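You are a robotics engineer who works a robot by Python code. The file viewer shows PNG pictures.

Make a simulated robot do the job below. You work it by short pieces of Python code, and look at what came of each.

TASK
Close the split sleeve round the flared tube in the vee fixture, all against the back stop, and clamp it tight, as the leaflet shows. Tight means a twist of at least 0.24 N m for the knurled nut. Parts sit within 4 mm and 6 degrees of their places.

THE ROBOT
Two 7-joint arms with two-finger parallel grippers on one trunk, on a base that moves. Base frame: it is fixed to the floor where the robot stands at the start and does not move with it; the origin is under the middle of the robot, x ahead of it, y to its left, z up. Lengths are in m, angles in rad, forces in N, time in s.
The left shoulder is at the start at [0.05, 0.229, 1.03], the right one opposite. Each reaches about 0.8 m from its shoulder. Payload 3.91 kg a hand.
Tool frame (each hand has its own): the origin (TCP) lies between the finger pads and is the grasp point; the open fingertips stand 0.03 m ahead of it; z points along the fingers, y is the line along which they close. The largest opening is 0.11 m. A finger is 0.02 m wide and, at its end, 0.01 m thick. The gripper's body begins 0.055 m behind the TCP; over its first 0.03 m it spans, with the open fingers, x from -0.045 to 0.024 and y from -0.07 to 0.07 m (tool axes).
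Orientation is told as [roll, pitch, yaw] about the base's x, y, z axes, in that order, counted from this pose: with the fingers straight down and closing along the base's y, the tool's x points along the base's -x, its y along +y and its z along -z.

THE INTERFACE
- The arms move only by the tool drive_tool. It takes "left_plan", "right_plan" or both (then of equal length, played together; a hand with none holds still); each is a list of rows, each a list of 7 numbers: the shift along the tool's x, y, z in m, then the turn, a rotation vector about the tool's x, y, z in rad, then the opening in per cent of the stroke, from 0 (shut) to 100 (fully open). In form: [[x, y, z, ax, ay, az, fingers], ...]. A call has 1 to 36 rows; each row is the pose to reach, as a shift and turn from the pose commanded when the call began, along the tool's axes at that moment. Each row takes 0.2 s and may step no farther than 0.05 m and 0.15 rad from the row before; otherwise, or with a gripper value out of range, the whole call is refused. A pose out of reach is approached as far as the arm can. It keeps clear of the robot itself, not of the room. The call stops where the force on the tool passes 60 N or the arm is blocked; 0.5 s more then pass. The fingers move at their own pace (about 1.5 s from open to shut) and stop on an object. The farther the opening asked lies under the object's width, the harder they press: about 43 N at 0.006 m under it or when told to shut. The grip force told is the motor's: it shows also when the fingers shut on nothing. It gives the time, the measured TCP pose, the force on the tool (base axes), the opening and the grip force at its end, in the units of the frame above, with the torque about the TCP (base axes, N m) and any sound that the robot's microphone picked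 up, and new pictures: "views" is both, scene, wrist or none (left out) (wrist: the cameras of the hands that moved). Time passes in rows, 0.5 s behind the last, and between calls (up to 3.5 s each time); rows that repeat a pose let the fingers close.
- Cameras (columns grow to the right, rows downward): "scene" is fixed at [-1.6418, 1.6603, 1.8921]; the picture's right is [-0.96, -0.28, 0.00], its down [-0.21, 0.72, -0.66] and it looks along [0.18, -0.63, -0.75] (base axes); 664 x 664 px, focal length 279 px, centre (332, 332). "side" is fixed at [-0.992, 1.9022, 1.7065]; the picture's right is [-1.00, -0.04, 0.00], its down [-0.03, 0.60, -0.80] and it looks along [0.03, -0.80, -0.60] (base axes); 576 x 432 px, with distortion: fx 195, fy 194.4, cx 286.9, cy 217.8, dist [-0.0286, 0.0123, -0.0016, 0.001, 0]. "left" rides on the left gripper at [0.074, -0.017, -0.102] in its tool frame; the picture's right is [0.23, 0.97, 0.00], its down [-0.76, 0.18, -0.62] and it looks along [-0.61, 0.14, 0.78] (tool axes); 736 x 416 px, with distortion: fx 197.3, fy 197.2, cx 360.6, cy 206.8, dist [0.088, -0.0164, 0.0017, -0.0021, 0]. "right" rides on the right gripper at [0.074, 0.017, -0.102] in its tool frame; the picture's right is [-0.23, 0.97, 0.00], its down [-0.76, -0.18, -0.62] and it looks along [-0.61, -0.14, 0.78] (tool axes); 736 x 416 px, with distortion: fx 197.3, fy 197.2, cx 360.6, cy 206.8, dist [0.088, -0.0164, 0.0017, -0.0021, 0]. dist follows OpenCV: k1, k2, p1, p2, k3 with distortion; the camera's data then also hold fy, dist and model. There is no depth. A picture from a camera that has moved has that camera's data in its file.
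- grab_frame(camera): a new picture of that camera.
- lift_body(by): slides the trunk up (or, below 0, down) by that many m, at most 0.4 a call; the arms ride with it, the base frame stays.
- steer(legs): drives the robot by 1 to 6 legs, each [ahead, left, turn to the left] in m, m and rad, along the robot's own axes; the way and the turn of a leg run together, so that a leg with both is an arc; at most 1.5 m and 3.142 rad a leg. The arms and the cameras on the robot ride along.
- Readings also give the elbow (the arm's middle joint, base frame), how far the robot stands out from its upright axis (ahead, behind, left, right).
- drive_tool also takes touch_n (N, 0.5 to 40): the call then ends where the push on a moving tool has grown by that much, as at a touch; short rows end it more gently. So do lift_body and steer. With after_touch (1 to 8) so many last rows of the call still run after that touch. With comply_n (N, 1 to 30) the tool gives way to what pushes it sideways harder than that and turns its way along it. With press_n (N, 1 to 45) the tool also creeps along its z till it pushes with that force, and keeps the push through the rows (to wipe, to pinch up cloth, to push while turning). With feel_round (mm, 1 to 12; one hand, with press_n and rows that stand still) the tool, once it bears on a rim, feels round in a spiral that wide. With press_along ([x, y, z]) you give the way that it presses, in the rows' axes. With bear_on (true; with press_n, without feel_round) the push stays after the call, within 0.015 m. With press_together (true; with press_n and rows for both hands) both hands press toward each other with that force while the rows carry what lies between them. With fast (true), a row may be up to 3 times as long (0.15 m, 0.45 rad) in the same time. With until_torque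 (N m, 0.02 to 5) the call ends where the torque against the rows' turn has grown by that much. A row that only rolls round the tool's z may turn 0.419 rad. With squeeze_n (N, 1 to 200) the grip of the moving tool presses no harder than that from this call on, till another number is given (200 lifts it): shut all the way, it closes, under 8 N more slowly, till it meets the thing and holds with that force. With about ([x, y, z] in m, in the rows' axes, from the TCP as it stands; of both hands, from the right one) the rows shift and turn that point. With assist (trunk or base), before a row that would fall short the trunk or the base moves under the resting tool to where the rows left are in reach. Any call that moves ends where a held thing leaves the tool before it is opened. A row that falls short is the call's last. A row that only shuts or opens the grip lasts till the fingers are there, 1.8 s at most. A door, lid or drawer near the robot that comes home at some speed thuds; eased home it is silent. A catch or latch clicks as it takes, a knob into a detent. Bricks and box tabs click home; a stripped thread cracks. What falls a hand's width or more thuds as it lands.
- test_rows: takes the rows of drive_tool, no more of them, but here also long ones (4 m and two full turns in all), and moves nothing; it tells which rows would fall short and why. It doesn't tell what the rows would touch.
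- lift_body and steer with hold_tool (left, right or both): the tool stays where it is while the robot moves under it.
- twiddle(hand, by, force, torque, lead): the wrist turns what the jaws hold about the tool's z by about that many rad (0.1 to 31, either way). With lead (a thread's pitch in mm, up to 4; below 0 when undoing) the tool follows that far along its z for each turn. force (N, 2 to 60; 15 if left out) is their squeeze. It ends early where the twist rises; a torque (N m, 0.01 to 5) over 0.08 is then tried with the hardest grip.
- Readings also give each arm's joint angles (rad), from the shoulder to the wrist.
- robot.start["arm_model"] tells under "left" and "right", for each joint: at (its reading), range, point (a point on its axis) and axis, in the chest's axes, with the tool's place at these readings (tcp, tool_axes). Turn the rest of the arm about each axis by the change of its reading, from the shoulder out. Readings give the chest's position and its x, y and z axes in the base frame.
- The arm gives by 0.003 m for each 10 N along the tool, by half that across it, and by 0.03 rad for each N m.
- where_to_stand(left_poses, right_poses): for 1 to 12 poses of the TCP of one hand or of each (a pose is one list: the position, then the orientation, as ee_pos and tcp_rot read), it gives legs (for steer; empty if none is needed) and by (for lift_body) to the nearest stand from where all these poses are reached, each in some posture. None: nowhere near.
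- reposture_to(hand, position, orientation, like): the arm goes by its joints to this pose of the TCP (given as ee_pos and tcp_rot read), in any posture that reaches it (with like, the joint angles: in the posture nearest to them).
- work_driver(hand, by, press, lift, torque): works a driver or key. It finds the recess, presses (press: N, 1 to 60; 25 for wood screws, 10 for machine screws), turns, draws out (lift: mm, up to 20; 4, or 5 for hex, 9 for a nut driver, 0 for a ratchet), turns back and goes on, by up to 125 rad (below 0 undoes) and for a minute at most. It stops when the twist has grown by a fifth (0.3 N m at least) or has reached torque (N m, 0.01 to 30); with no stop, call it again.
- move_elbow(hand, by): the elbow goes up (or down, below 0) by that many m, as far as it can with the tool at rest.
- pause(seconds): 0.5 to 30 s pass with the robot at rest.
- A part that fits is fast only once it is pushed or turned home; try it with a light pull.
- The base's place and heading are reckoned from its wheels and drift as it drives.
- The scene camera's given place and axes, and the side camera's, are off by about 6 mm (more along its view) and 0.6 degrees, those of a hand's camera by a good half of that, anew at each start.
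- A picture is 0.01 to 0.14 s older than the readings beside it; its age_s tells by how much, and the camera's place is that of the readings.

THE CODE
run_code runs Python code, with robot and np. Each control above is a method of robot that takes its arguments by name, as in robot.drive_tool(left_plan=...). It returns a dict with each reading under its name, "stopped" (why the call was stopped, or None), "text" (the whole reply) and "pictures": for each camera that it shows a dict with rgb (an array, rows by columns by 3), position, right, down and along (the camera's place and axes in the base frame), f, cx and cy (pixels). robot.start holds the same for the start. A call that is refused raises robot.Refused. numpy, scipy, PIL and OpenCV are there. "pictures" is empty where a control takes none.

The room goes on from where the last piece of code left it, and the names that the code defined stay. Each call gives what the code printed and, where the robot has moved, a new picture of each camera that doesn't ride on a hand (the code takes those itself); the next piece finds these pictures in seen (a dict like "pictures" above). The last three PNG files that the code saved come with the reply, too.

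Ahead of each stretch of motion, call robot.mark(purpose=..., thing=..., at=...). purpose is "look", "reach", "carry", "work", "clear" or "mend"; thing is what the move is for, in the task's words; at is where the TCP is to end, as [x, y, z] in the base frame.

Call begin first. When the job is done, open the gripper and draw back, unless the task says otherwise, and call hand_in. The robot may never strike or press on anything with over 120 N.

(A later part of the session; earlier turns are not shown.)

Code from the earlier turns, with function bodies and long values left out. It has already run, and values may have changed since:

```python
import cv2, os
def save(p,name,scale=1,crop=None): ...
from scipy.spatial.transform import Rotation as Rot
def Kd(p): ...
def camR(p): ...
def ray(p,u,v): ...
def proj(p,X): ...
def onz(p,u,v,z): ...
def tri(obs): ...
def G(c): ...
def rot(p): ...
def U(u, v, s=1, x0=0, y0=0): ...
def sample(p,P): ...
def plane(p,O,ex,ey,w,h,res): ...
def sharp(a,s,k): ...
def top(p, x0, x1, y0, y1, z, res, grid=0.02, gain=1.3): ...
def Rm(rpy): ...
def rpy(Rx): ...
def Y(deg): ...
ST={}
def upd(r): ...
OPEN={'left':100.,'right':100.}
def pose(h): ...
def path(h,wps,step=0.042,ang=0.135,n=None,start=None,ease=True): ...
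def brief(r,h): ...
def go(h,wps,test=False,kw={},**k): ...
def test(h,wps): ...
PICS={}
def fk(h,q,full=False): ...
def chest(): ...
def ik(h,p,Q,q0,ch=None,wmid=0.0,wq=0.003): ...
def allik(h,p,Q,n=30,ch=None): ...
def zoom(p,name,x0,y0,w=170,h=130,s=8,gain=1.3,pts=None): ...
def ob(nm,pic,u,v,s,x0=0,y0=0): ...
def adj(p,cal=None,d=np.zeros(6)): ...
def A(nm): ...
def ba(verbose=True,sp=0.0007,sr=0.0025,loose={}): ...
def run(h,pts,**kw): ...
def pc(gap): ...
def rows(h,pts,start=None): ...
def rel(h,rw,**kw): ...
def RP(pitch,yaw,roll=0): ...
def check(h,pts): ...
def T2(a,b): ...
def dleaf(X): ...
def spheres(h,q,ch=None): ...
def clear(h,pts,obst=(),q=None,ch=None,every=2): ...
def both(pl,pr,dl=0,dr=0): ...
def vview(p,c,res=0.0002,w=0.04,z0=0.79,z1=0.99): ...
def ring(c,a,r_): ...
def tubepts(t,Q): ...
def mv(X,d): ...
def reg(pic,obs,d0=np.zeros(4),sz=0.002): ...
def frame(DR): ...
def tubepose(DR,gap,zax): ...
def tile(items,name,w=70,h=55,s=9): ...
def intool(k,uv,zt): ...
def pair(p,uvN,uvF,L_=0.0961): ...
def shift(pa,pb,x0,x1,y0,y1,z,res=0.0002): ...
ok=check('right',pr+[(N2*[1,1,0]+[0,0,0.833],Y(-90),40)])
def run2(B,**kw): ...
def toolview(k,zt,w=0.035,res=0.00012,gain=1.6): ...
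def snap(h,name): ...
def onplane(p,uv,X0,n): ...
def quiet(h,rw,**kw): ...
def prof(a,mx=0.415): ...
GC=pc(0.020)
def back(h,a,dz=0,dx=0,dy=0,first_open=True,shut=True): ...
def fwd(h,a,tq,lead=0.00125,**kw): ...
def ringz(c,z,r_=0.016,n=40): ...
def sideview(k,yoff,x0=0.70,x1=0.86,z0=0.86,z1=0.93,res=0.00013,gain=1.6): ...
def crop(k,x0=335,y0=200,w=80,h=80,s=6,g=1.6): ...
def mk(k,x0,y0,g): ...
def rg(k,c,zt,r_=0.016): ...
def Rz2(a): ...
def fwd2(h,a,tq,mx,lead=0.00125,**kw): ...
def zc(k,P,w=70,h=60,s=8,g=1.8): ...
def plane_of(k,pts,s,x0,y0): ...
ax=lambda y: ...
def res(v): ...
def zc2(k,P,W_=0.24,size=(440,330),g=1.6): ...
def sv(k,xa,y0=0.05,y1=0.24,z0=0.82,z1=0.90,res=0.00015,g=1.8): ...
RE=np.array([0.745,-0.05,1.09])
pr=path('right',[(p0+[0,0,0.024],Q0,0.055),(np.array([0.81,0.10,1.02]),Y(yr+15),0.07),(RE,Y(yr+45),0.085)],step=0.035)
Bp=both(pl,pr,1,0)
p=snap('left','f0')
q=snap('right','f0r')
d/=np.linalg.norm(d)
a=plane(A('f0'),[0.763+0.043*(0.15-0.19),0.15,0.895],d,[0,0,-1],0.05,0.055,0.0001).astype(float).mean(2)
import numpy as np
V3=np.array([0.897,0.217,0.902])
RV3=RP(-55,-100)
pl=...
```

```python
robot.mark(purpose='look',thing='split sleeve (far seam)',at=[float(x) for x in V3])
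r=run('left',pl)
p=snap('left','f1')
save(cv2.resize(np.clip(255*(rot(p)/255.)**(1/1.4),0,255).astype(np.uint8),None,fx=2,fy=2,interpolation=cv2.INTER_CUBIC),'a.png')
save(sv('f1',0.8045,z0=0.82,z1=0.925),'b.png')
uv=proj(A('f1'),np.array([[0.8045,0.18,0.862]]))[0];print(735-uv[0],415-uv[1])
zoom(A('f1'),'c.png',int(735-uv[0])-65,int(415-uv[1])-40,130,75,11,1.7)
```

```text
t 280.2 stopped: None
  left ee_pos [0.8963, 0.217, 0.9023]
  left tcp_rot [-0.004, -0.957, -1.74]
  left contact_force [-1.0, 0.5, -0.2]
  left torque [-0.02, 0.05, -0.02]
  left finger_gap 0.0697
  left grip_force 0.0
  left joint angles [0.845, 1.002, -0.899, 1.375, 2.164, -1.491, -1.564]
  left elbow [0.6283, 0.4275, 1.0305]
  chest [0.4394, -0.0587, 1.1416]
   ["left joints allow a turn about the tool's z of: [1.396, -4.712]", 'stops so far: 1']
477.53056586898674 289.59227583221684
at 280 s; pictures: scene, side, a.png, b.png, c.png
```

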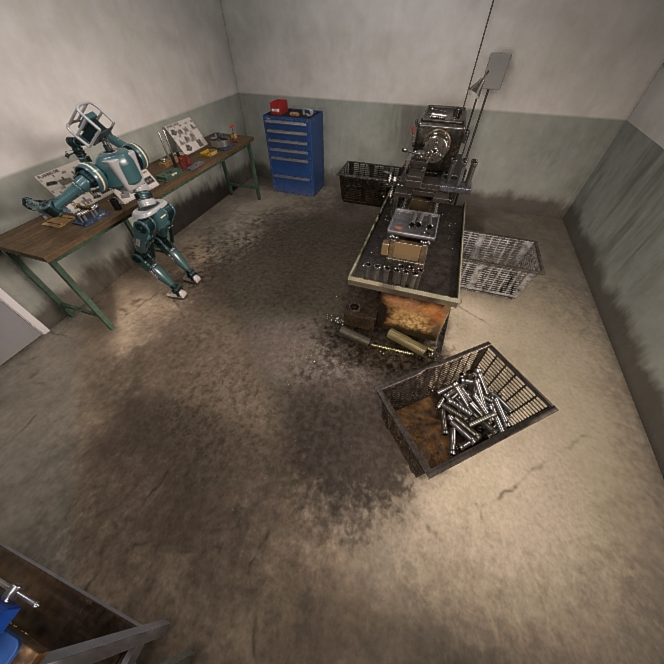

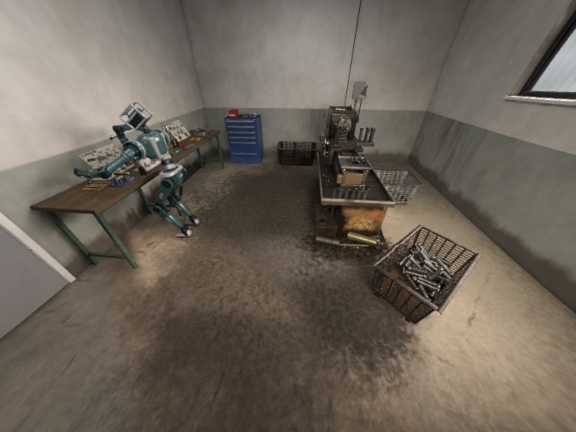

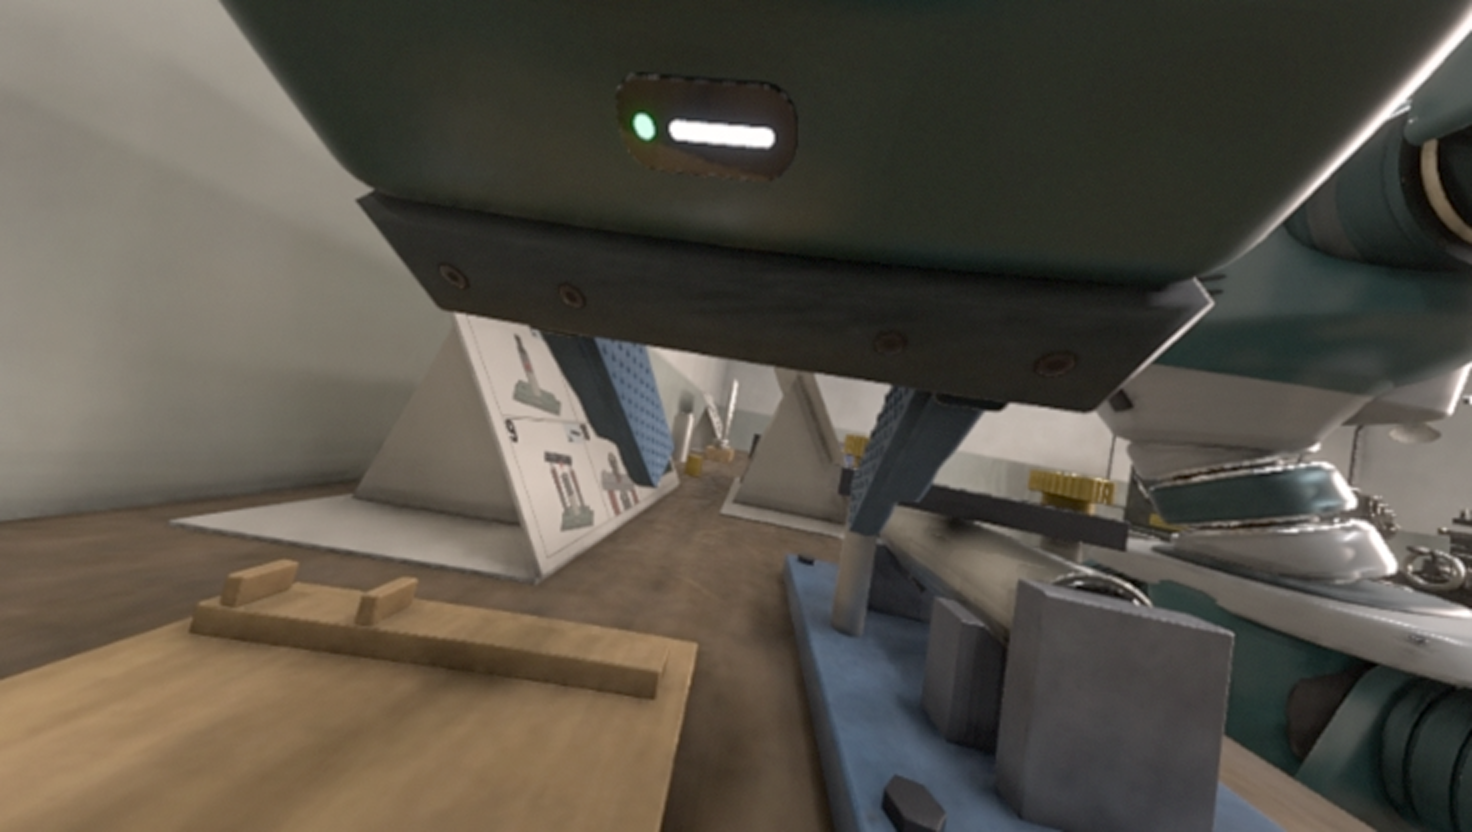

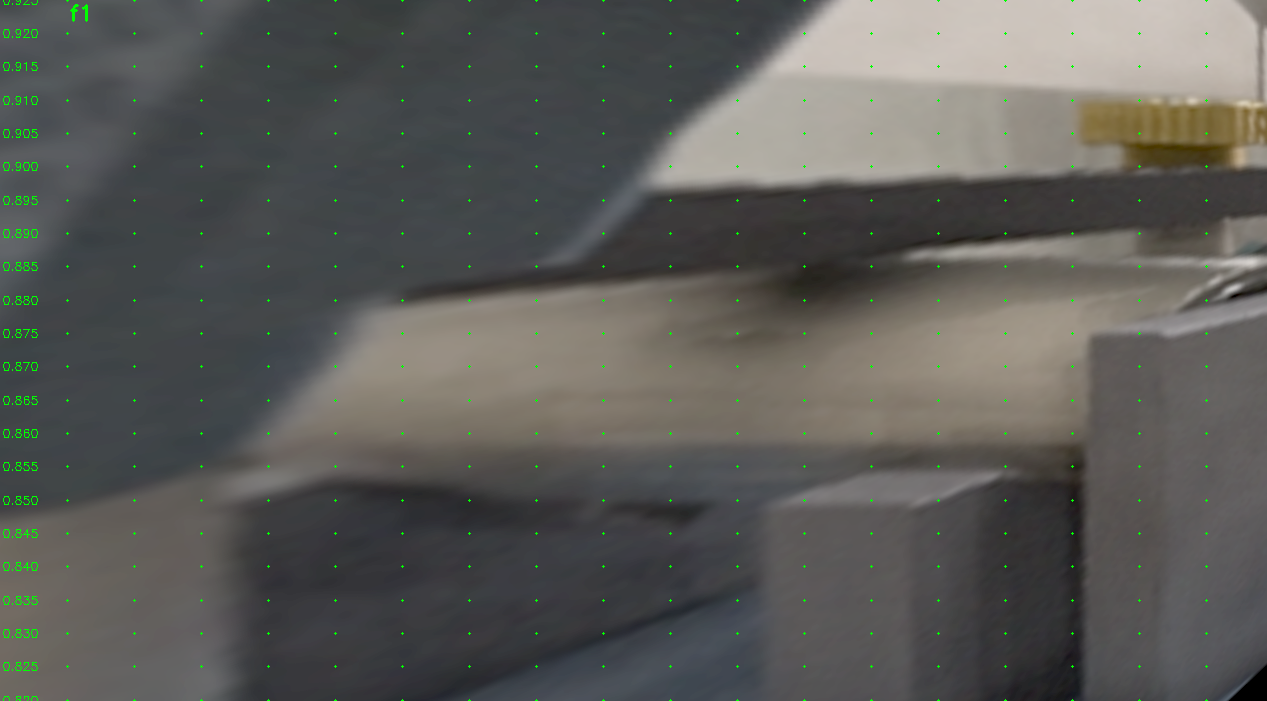

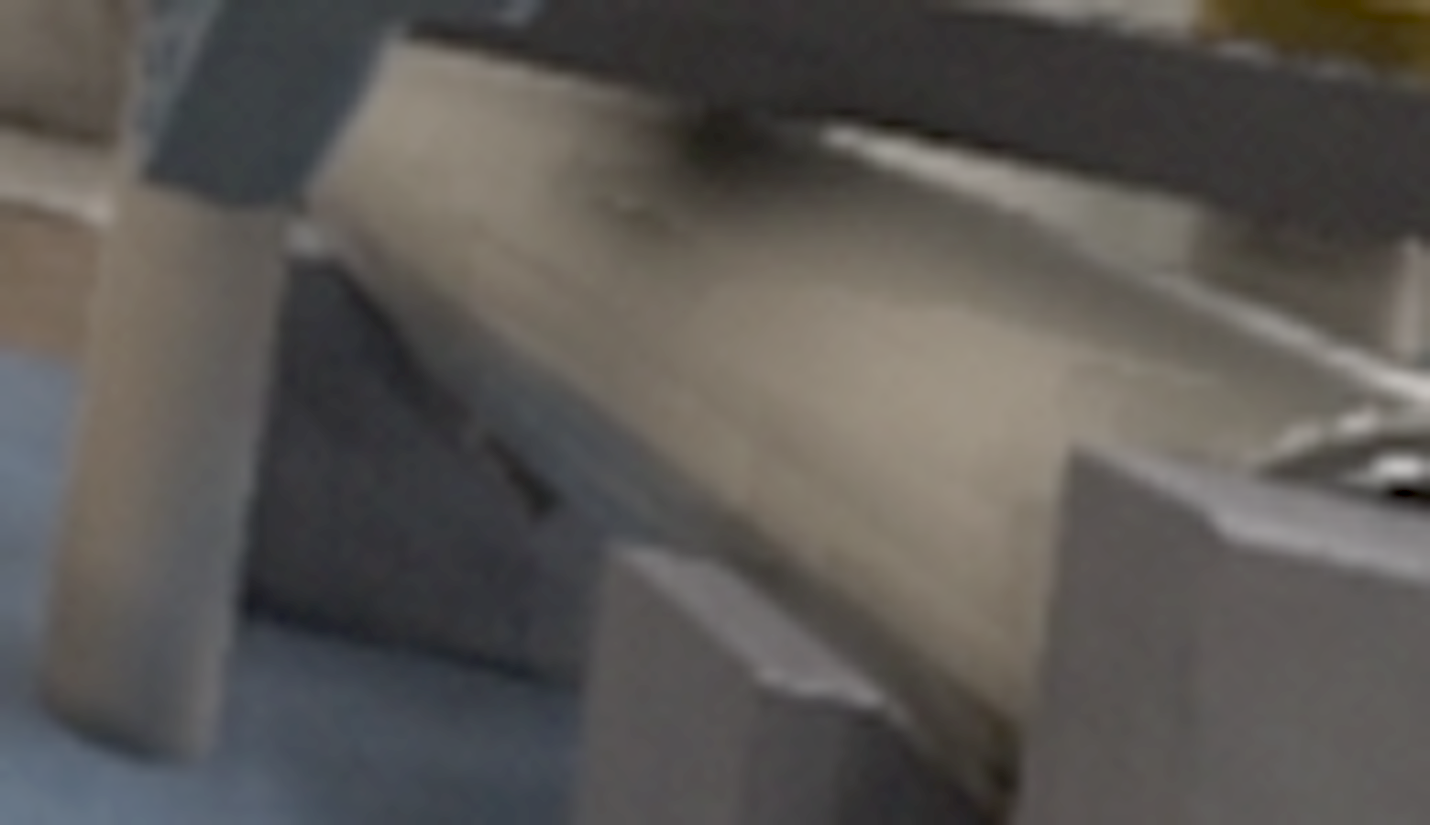

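```python
d=np.array([0.043,1,0]);d/=np.linalg.norm(d)
def strip(k,xa,y0,y1,z0=0.84,z1=0.895,res=0.0001):
    return plane(A(k),[xa+0.043*(y0-0.19),y0,z1],d,[0,0,-1],y1-y0,z1-z0,res).astype(float)
acc=[];
for i in range(6):
    p=snap('left','tmp');acc.append(p['rgb'].astype(float))
PICS['f1m']=dict(PICS['f1']);PICS['f1m']['rgb']=np.clip(np.mean(acc,0),0,255).astype(np.uint8)
print(np.std(acc,0).mean())
cols=[]
for k,xa,segs in (('f1m',0.8045,((0.11,0.14),(0.14,0.17),(0.17,0.205))),('f0',0.763,((0.14,0.17),(0.17,0.205)))):
    for y0,y1 in segs:
        a=strip(k,xa,y0,y1).mean(1)
        cols.append(np.repeat(a[:,None,:],200,1))
        g=a.mean(1)
        if k=='f1m': print(y0,[(round(0.895-v*0.0001,4),round(g[v],1)) for v in range(250,440,5)])
im=np.hstack(cols);im=np.clip(255*(im/140)**(1/1.2),0,255).astype(np.uint8);im=cv2.resize(im,None,fx=1.4,fy=1.6)
for z in np.arange(0.845,0.895,0.005): cv2.putText(im,'%.3f'%z,(2,int((0.895-z)/0.0001*1.6)+4),0,0.4,(0,255,0),1)
save(im,'a.png')
```

```text
2.0316682721735626
0.11 [(0.87, np.float64(81.1)), (0.8695, np.float64(80.8)), (0.869, np.float64(80.2)), (0.8685, np.float64(79.3)), (0.868, np.float64(77.9)), (0.8675, np.float64(76.3)), (0.867, np.float64(74.9)), (0.8665, np.float64(73.5)), (0.866, np.float64(71.8)), (0.8655, np.float64(70.2)), (0.865, np.float64(68.9)), (0.8645, np.float64(67.9)), (0.864, np.float64(66.9)), (0.8635, np.float64(65.7)), (0.863, np.float64(64.2)), (0.8625, np.float64(62.6)), (0.862, np.float64(60.9)), (0.8615, np.float64(59.4)), (0.861, np.float64(57.9)), (0.8605, np.float64(56.6)), (0.86, np.float64(55.4)), (0.8595, np.float64(53.7)), (0.859, np.float64(50.8)), (0.8585, np.float64(46.8)), (0.858, np.float64(42.5)), (0.8575, np.float64(39.0)), (0.857, np.float64(36.4)), (0.8565, np.float64(34.6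)), (0.856, np.float64(33.1)), (0.8555, np.float64(31.9)), (0.855, np.float64(30.8)), (0.8545, np.float64(29.9)), (0.854, np.float64(28.8)), (0.8535, np.float64(27.3)), (0.853, np.float64(25.4)), (0.8525, np.float64(23.4)), (0.852, np.float64(21.3)), (0.8515, np.float64(19.3))]
0.14 [(0.87, np.float64(60.8)), (0.8695, np.float64(61.7)), (0.869, np.float64(62.3)), (0.8685, np.float64(62.6)), (0.868, np.float64(62.9)), (0.8675, np.float64(62.8)), (0.867, np.float64(61.9)), (0.8665, np.float64(60.4)), (0.866, np.float64(58.9)), (0.8655, np.float64(58.4)), (0.865, np.float64(58.8)), (0.8645, np.float64(59.6)), (0.864, np.float64(60.0)), (0.8635, np.float64(59.8)), (0.863, np.float64(59.0)), (0.8625, np.float64(57.9)), (0.862, np.float64(56.7)), (0.8615, np.float64(55.7)), (0.861, np.float64(55.2)), (0.8605, np.float64(55.6)), (0.86, np.float64(56.4)), (0.8595, np.float64(55.9)), (0.859, np.float64(52.8)), (0.8585, np.float64(47.4)), (0.858, np.float64(42.1)), (0.8575, np.float64(38.7)), (0.857, np.float64(37.0)), (0.8565, np.float64(35.9)), (0.856, np.float64(35.0)), (0.8555, np.float64(34.0)), (0.855, np.float64(33.4)), (0.8545, np.float64(33.7)), (0.854, np.float64(34.5)), (0.8535, np.float64(34.2)), (0.853, np.float64(32.5)), (0.8525, np.float64(30.4)), (0.852, np.float64(29.1)), (0.8515, np.float64(29.0))]
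0.17 [(0.87, np.float64(80.6)), (0.8695, np.float64(80.5)), (0.869, np.float64(80.2)), (0.8685, np.float64(79.7)), (0.868, np.float64(78.4)), (0.8675, np.float64(76.6)), (0.867, np.float64(74.8)), (0.8665, np.float64(73.3)), (0.866, np.float64(71.8)), (0.8655, np.float64(70.1)), (0.865, np.float64(68.1)), (0.8645, np.float64(66.8)), (0.864, np.float64(67.0)), (0.8635, np.float64(68.2)), (0.863, np.float64(69.5)), (0.8625, np.float64(69.5)), (0.862, np.float64(68.3)), (0.8615, np.float64(66.6)), (0.861, np.float64(64.4)), (0.8605, np.float64(61.8)), (0.86, np.float64(59.0)), (0.8595, np.float64(56.3)), (0.859, np.float64(52.0)), (0.8585, np.float64(45.1)), (0.858, np.float64(38.3)), (0.8575, np.float64(34.2)), (0.857, np.float64(32.0)), (0.8565, np.float64(30.5)), (0.856, np.float64(29.5)), (0.8555, np.float64(29.3)), (0.855, np.float64(31.4)), (0.8545, np.float64(37.6)), (0.854, np.float64(45.2)), (0.8535, np.float64(49.1)), (0.853, np.float64(48.9)), (0.8525, np.float64(47.7)), (0.852, np.float64(47.8)), (0.8515, np.float64(48.7))]
at 280 s; pictures: a.png
```

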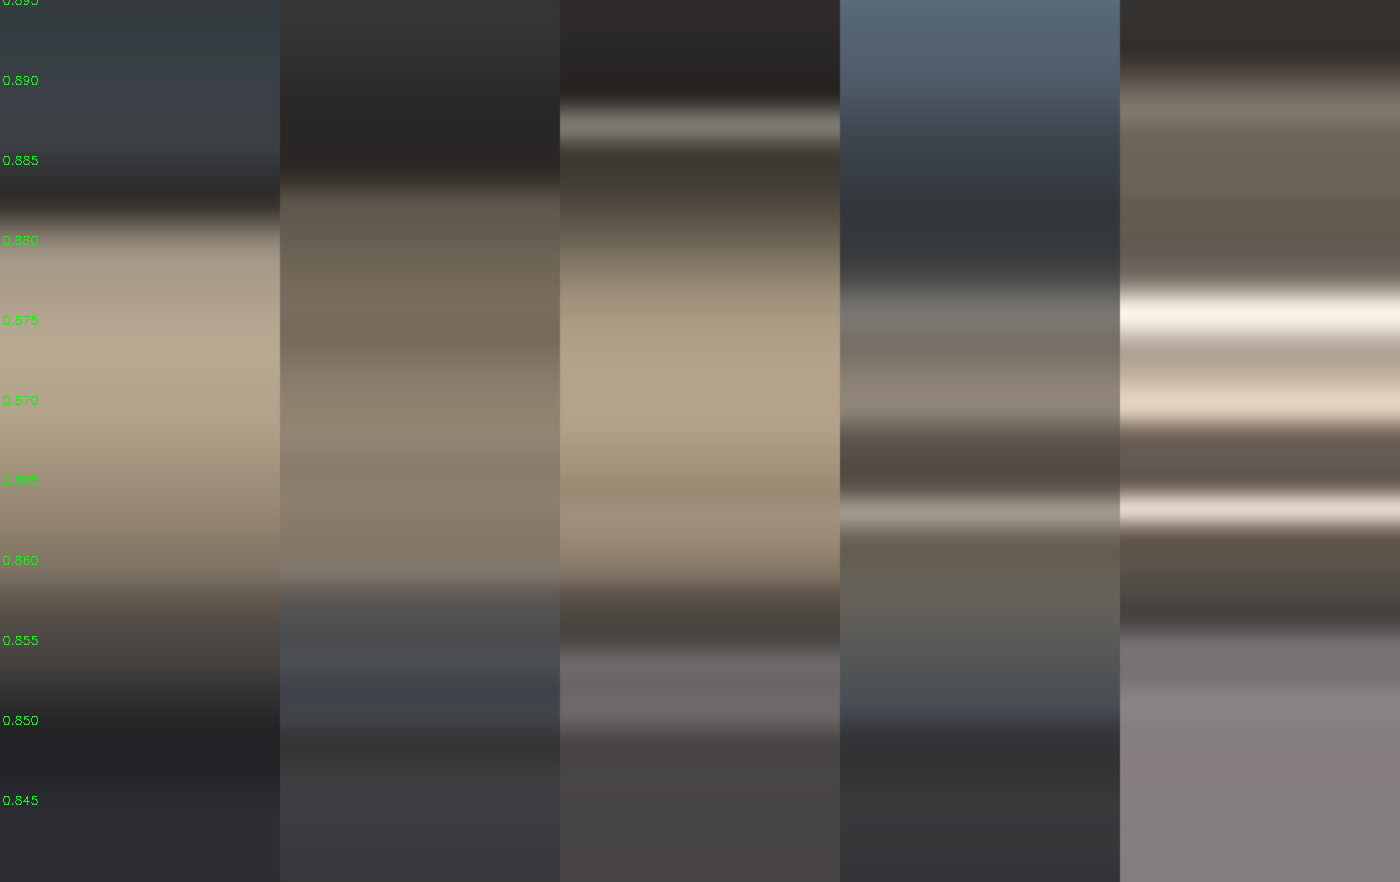

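```python
ims=[zc(k,[0.780,0.082,0.865],60,48,9,1.6) for k in ['L32','L33','L34']]
ims2=[zc(k,[0.785,0.215,0.865],90,72,6,1.6) for k in ['L29','L30','L31']]
save(np.vstack([np.hstack(ims),np.hstack(ims2)]),'a.png')
save(np.vstack([top(A(k),0.74,0.82,0.04,0.24,0.861,0.00015,0.01,1.6) for k in ('R34','R35')]),'b.png')
for k in ('L28','L29','L30','L31','R34','R35'): print(k,PICS[k]['tcp'][0].round(4),np.round(np.degrees(rpy(PICS[k]['tcp'][1])),1) if max(abs(np.array(rpy(PICS[k]['tcp'][1]))))<7 else rpy(PICS[k]['tcp'][1]))
```

```text
L28 [0.941  0.2253 0.8466] [-0.2  0.1 89.3]
L29 [0.7819 0.1636 0.925 ] [  0.   -0.2 -92.6]
L30 [0.7801 0.1618 0.8912] [  0.1  -0.2 -92.5]
L31 [0.7838 0.1657 0.8915] [ -0.3  -0.1 -92.6]
R34 [0.7992 0.1372 0.948 ] [-0.1  0.2 -2.5]
R35 [0.798  0.1375 0.9146] [-0.1  0.3 -2.5]
at 280 s; pictures: a.png, b.png
```

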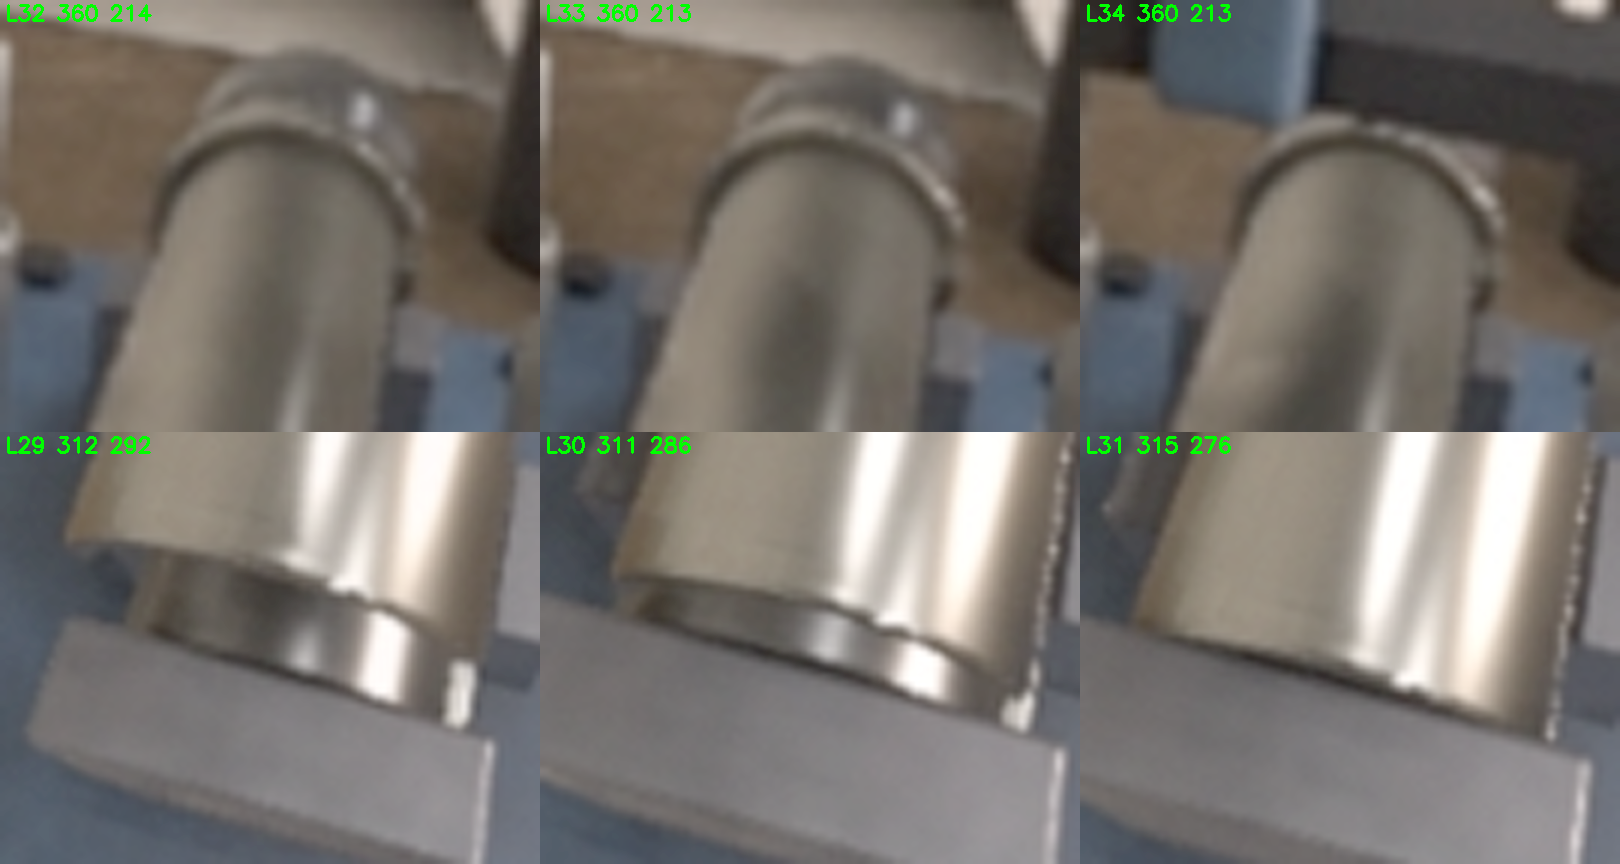

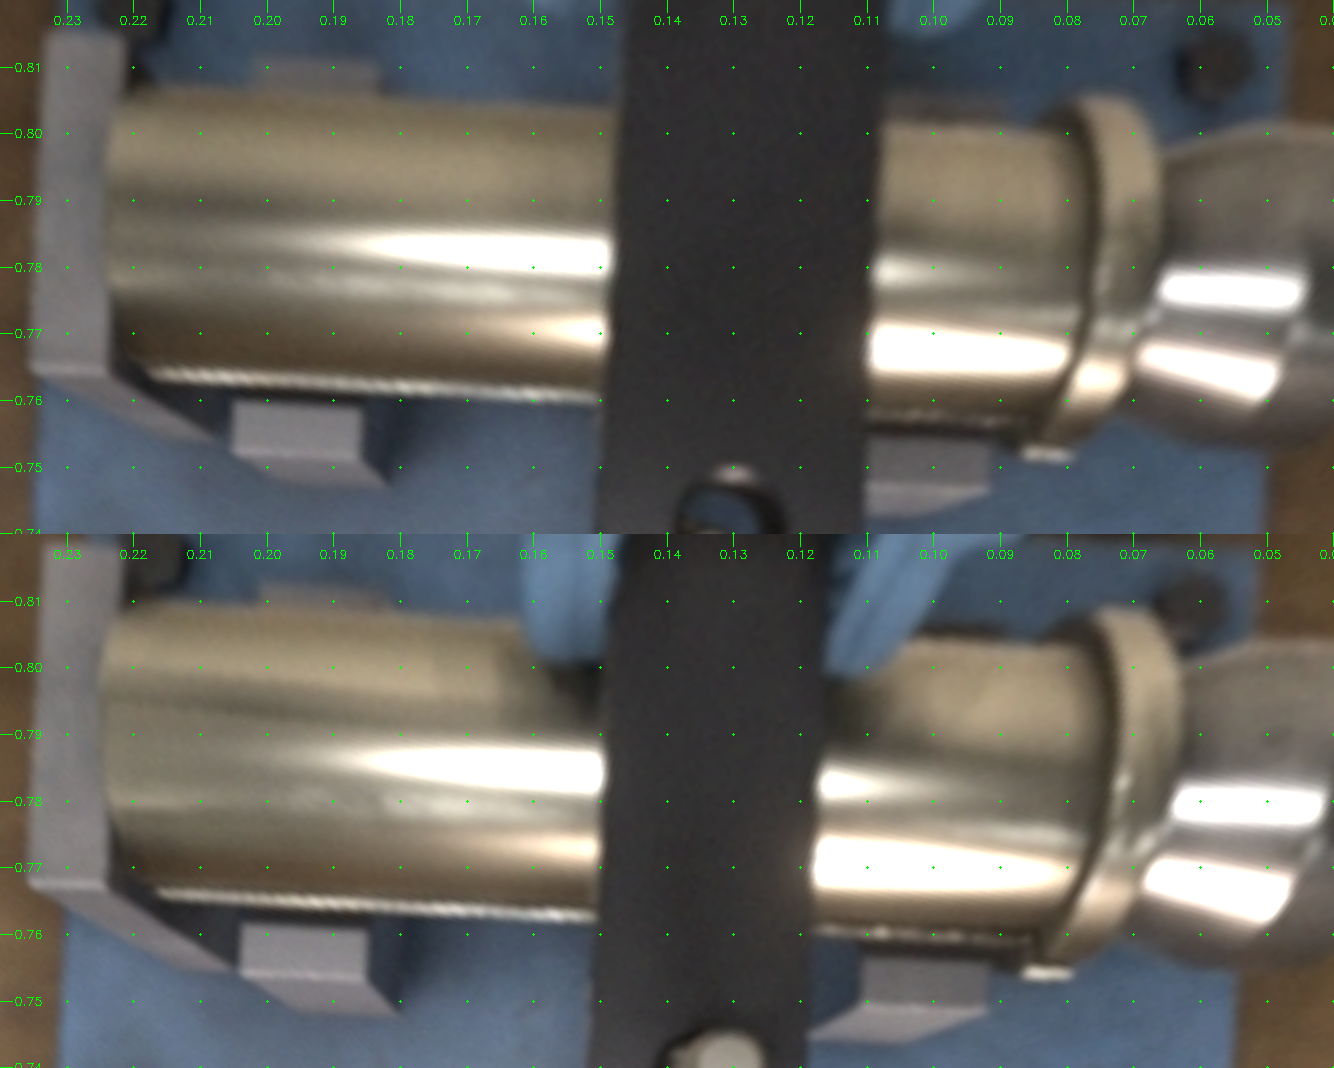

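```python
NF=np.array([0.7329,0.1398,0.9312]);NB=np.array([0.8292,0.1353,0.9312])
dax=np.array([0.043,1,0]);dax/=np.linalg.norm(dax)
AX=np.array([0.7788,0.0795,0.8617])
def lip(beta,h=0.0315):
    T=Rot.from_rotvec(dax*np.radians(beta)).as_matrix();return AX+T@np.array([0,0,h]),T@Y(-92.5)
def rollrows(h,wps,droll,step=0.03,lead_in=0,lead_out=1,mx=0.36):
    p0,Q0=pose(h)
    n=max(len(path(h,[(w[0],None,w[1]) for w in wps],step=step)),int(np.ceil(abs(droll)/mx+0.9))+lead_in+lead_out)
    pts=path(h,[(w[0],None,w[1]) for w in wps],step=step,n=n)
    m=n-lead_in-lead_out;w=np.ones(m)
    if m>2: w[0]=0.6;w[-1]=0.5
    a=np.r_[np.zeros(lead_in),np.cumsum(w)/w.sum(),np.ones(lead_out)]*droll
    return [[*map(float,Q0.T@(P_-p0)),0.,0.,float(a_),float(o_)] for (P_,Q_,o_),a_ in zip(pts,a)],pts
yaw=lambda h:ST[h+'_tcp_rot'][2]
dr=(yaw('right')%(2*np.pi))-2.40;print(dr)
rw,pts=rollrows('right',[(np.array([0.736,0.09,1.02]),0.06),(NF+[0,-0.002,0.03],0.052),(NF,0.048)],dr,step=0.034)
print(len(rw),robot.test_rows(right_plan=rw)['text']);clear('right',pts)
for P_,Q_,o_ in pts: print(P_.round(4))
for b in (11,0,-3):
    P_,Q_=lip(b);print(b,P_.round(4));test('right',[(np.array([0.77,0.05,1.0]),Y(-100)),(lip(b,0.07)[0],Q_),(P_,Q_)])
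q_=clear('right',[(np.array([0.77,0.05,1.0]),Y(-100),50),(*lip(11,0.07),50),(*lip(11),50),(*lip(0),50)],every=1)
```

```text
1.5871853071795865
9 every row is in reach
right end q [ 1.7  -0.37 -1.73  1.41 -1.42  1.38  0.92] err 0.0 elbow [ 0.77  -0.154  1.174] {'leaf': (0.082, 'up', 8)}
[ 0.7418 -0.0295  1.0853]
[0.7404 0.003  1.0737]
[0.7389 0.0339 1.0585]
[0.7375 0.0631 1.0403]
[0.736  0.0906 1.0195]
[0.7343 0.1165 0.9969]
[0.733  0.136  0.9688]
[0.7329 0.1394 0.9433]
[0.7329 0.1398 0.9312]
11 [0.7848 0.0792 0.8926]
every row is in reach
0 [0.7788 0.0795 0.8932]
every row is in reach
-3 [0.7772 0.0796 0.8932]
every row is in reach
right end q [ 1.57 -0.16 -1.75  1.52 -1.57  1.39  0.16] err 0.0 elbow [ 0.793 -0.216  1.137] {'leaf': (0.025, 'up', 2)}
at 280 s; pictures: scene, side
```

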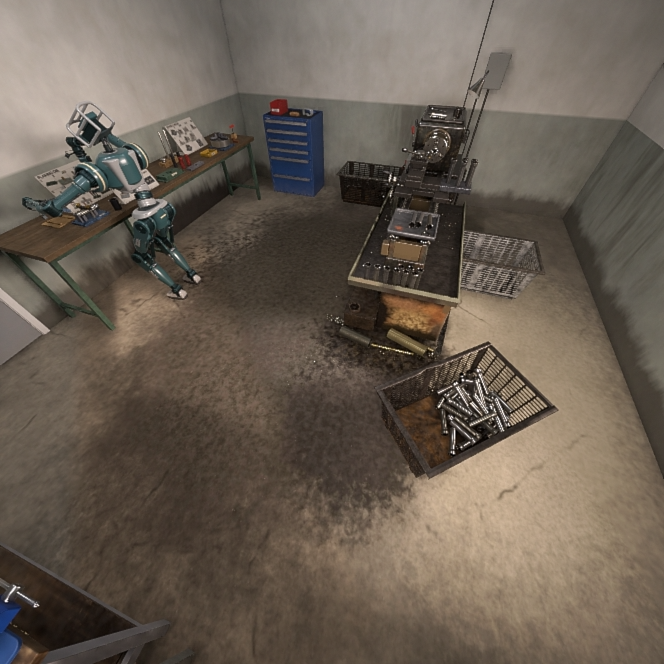

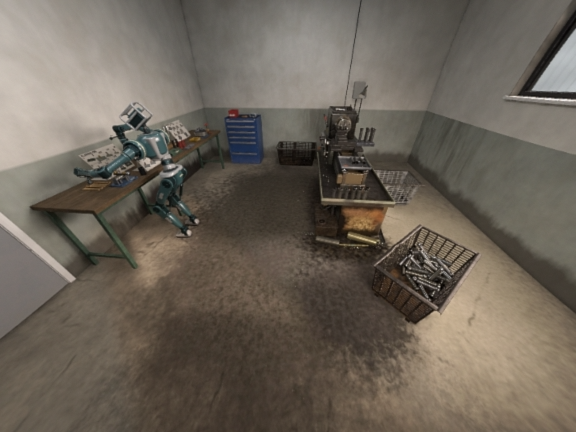

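```python
robot.mark(purpose='mend',thing='knurled nut (front stud)',at=[float(x) for x in NF])
rw,pts=rollrows('right',[(np.array([0.736,0.09,1.02]),0.06),(NF+[0,-0.002,0.03],0.052),(NF,0.048)],dr,step=0.028,lead_out=2)
rw+=[rw[-1][:6]+[GC]]
r=quiet('right',rw)
q=snap('right','g0r');zoom(A('g0r'),'c.png',325,185,100,100,8,1.8,pts=rg('g0r',[0.0,0],0.018))
ok=r['stopped'] is None and 0.029<r['right_finger_gap']<0.0325 and np.linalg.norm(r['right_contact_force'])<9
def undo(h,a):
    w=np.r_[0.15,0.35,0.7,np.ones(int(np.ceil(a/0.4-1.7))),0.5];t=np.cumsum(w)/w.sum()
    return quiet(h,[[0,0,-0.00125*a/2/np.pi*t_,0,0,-a*t_,GC] for t_ in t],until_torque=0.9)
if ok: r=undo('right',4.2)
p=snap('left','g1');save(sv('g1',0.8045,z0=0.84,z1=0.925),'b.png')
```

```text
Traceback (most recent call last):
  File "code122", line 4, in <module>
    r=quiet('right',rw)
  File "code80", line 2, in quiet
    r=upd(robot.drive_tool(**{h+'_plan':[[float(x) for x in a] for a in rw]},views='none',**kw));OPEN[h]=rw[-1][6]
          ~~~~~~~~~~~~~~~~^^^^^^^^^^^^^^^^^^^^^^^^^^^^^^^^^^^^^^^^^^^^^^^^^^^^^^^^^^^^^^^^^^^^^
Refused: row 2 steps farther than a row can; nothing moved
at 280 s; pictures: scene, side
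```

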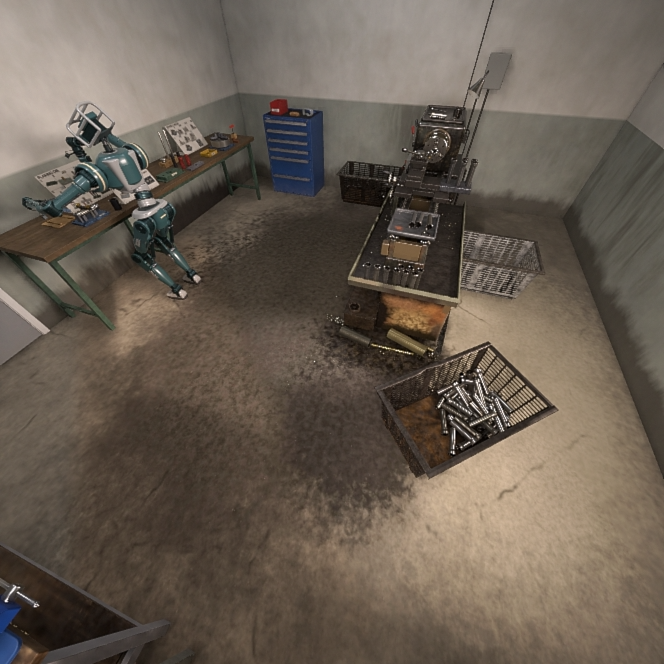

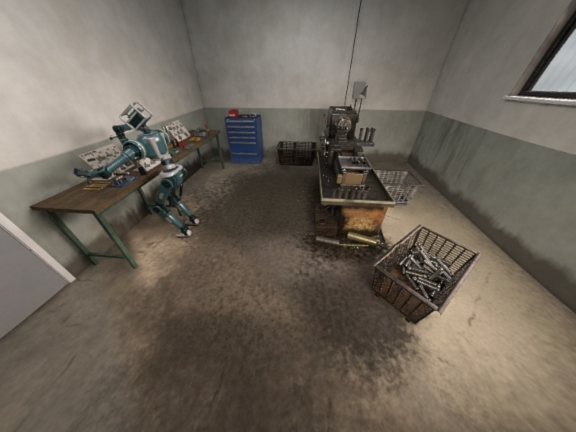

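```python
rw,pts=rollrows('right',[(np.array([0.736,0.09,1.02]),0.06),(NF+[0,-0.002,0.03],0.052),(NF,0.048)],dr,step=0.028,lead_out=0,mx=0.145)
rw+=[rw[-1][:6]+[GC]]
r=quiet('right',rw)
q=snap('right','g0r');zoom(A('g0r'),'c.png',325,185,100,100,8,1.8,pts=rg('g0r',[0.0,0],0.018))
ok=r['stopped'] is None and 0.029<r['right_finger_gap']<0.0325 and np.linalg.norm(r['right_contact_force'])<9
def undo(h,a):
    w=np.r_[0.15,0.35,0.7,np.ones(int(np.ceil(a/0.4-1.7))),0.5];t=np.cumsum(w)/w.sum()
    return quiet(h,[[0,0,-0.00125*a/2/np.pi*t_,0,0,-a*t_,GC] for t_ in t],until_torque=0.9)
if ok: r=undo('right',4.2)
p=snap('left','g1');save(sv('g1',0.8045,z0=0.84,z1=0.925),'b.png')
```

```text
t 283.7 | None | p [0.7338, 0.1399, 0.9292] rot [0.001, 0.0, 2.398] F [2.3, 3.1, -0.2] T [0.04, -0.05, -0.04] gap 0.0302 42.7 j7 2.471 elb 1.211
     ["right joints allow a turn about the tool's z of: [0.524, -5.411]", 'stops so far: 1']
t 286.7 | None | p [0.7326, 0.1398, 0.9307] rot [0.003, -0.003, 0.324] F [3.1, 1.8, 0.2] T [0.02, 0.0, -0.07] gap 0.0302 42.0 j7 -1.691 elb 1.1598
     ["right joints allow a turn about the tool's z of: [4.712, -1.222]", 'stops so far: 1']
at 287 s; pictures: scene, side, c.png, b.png
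```

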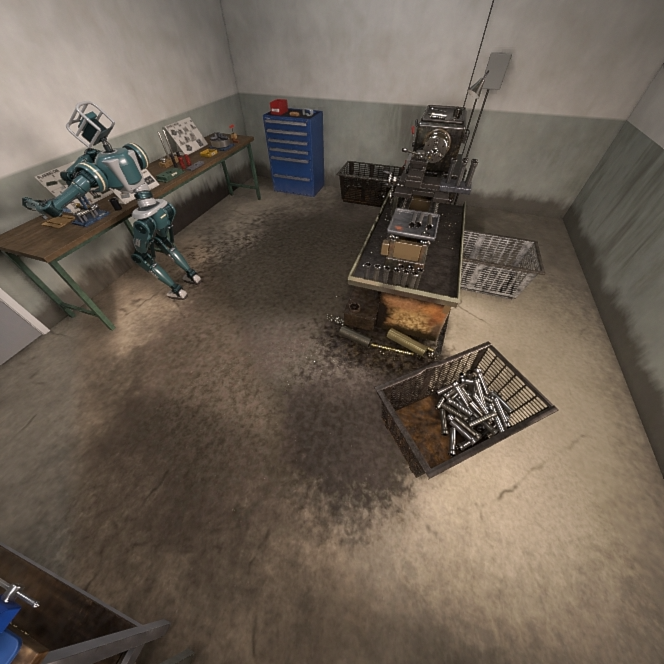

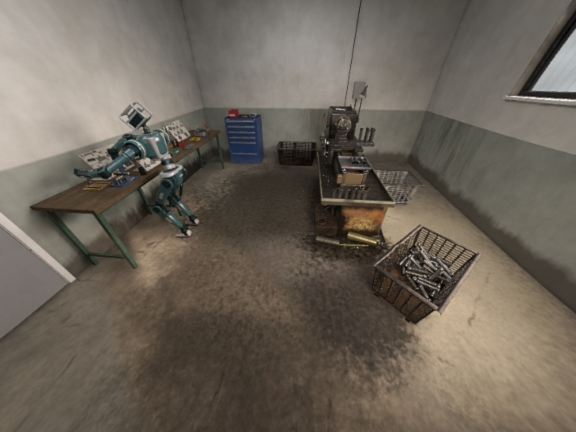

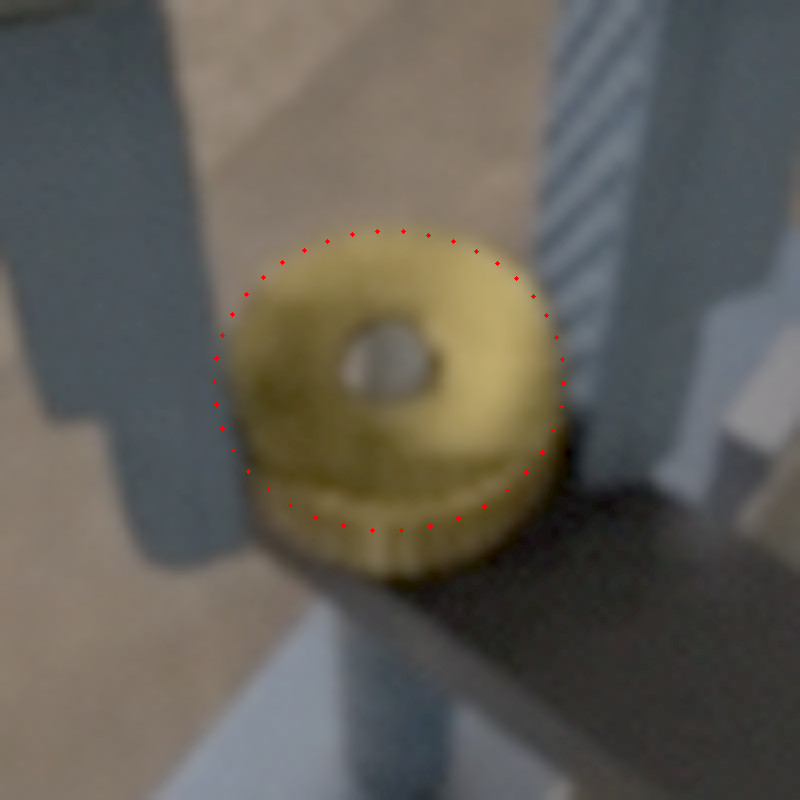

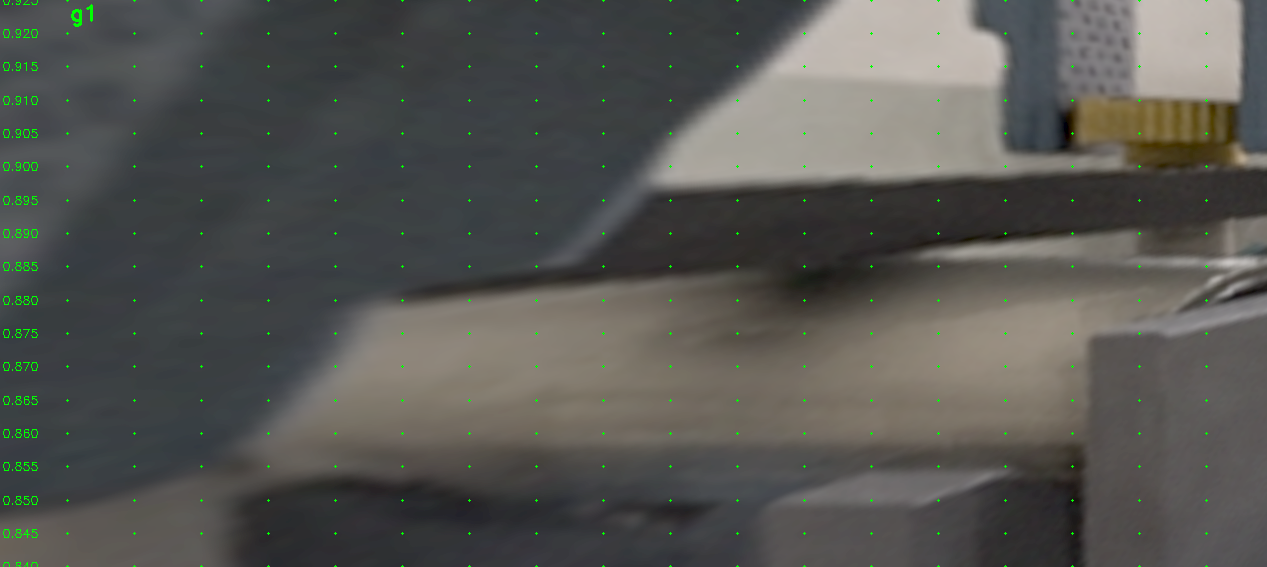

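```python
robot.mark(purpose='mend',thing='knurled nut (back stud)',at=[float(x) for x in NB])
p0,Q0=pose('right');OPEN['right']=pc(0.046)
dr=yaw('right')-(-4.087)
rw,pts=rollrows('right',[(p0+[0.001,0,0.023],0.05),(np.array([0.78,0.138,0.961]),0.052),(NB+[-0.002,0,0.023],0.052),(NB,0.048)],dr,step=0.02,lead_out=1,mx=0.38)
for (P_,Q_,o_),a in zip(pts,rw): print(P_.round(4),round(a[5],2))
rw=[[0,0,0,0,0,0,pc(0.046)]]+rw+[rw[-1][:6]+[GC]]
print(robot.test_rows(right_plan=rw)['text'])
r=quiet('right',rw,fast=True)
q=snap('right','g2r');zoom(A('g2r'),'c.png',325,185,100,100,8,1.8,pts=rg('g2r',[0.0,0],0.018))
ok=r['stopped'] is None and 0.029<r['right_finger_gap']<0.0325 and np.linalg.norm(r['right_contact_force'])<9
if ok: r=undo('right',4.2)
p=snap('left','g3');save(sv('g3',0.8045,z0=0.84,z1=0.925),'b.png')
print(ST['right_joint angles'],ST['right_elbow'])
```

```text
[0.7327 0.1398 0.9369] 0.22
[0.733  0.1398 0.9481] 0.58
[0.7383 0.1397 0.9565] 0.95
[0.7493 0.1392 0.9588] 1.31
[0.7604 0.1388 0.96  ] 1.68
[0.7717 0.1384 0.9608] 2.04
[0.7829 0.1379 0.961 ] 2.41
[0.7941 0.1372 0.9605] 2.77
[0.8053 0.1366 0.9596] 3.14
[0.8164 0.1359 0.9581] 3.5
[0.8269 0.1353 0.9546] 3.86
[0.8288 0.1353 0.9436] 4.23
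[0.8292 0.1353 0.9351] 4.41
[0.8292 0.1353 0.9312] 4.41
every row is in reach
t 290.4 | None | p [0.8291, 0.1343, 0.9312] rot [-0.002, 0.004, 2.184] F [1.7, 1.5, 0.2] T [0.09, -0.05, -0.07] gap 0.0305 42.7 j7 2.361 elb 1.1972
     ["right joints allow a turn about the tool's z of: [0.524, -5.411]", 'stops so far: 1']
t 293.4 | None | p [0.828, 0.1355, 0.9317] rot [0.002, -0.001, 0.114] F [0.2, 2.8, -0.3] T [0.0, 0.0, -0.03] gap 0.0301 42.7 j7 -1.801 elb 1.1571
     ["right joints allow a turn about the tool's z of: [4.712, -1.222]", 'stops so far: 1']
[1.634, -0.354, -1.709, 1.103, -1.445, 1.454, -1.801] [0.7708, -0.1588, 1.1571]
at 293 s; pictures: scene, side, c.png, b.png
```

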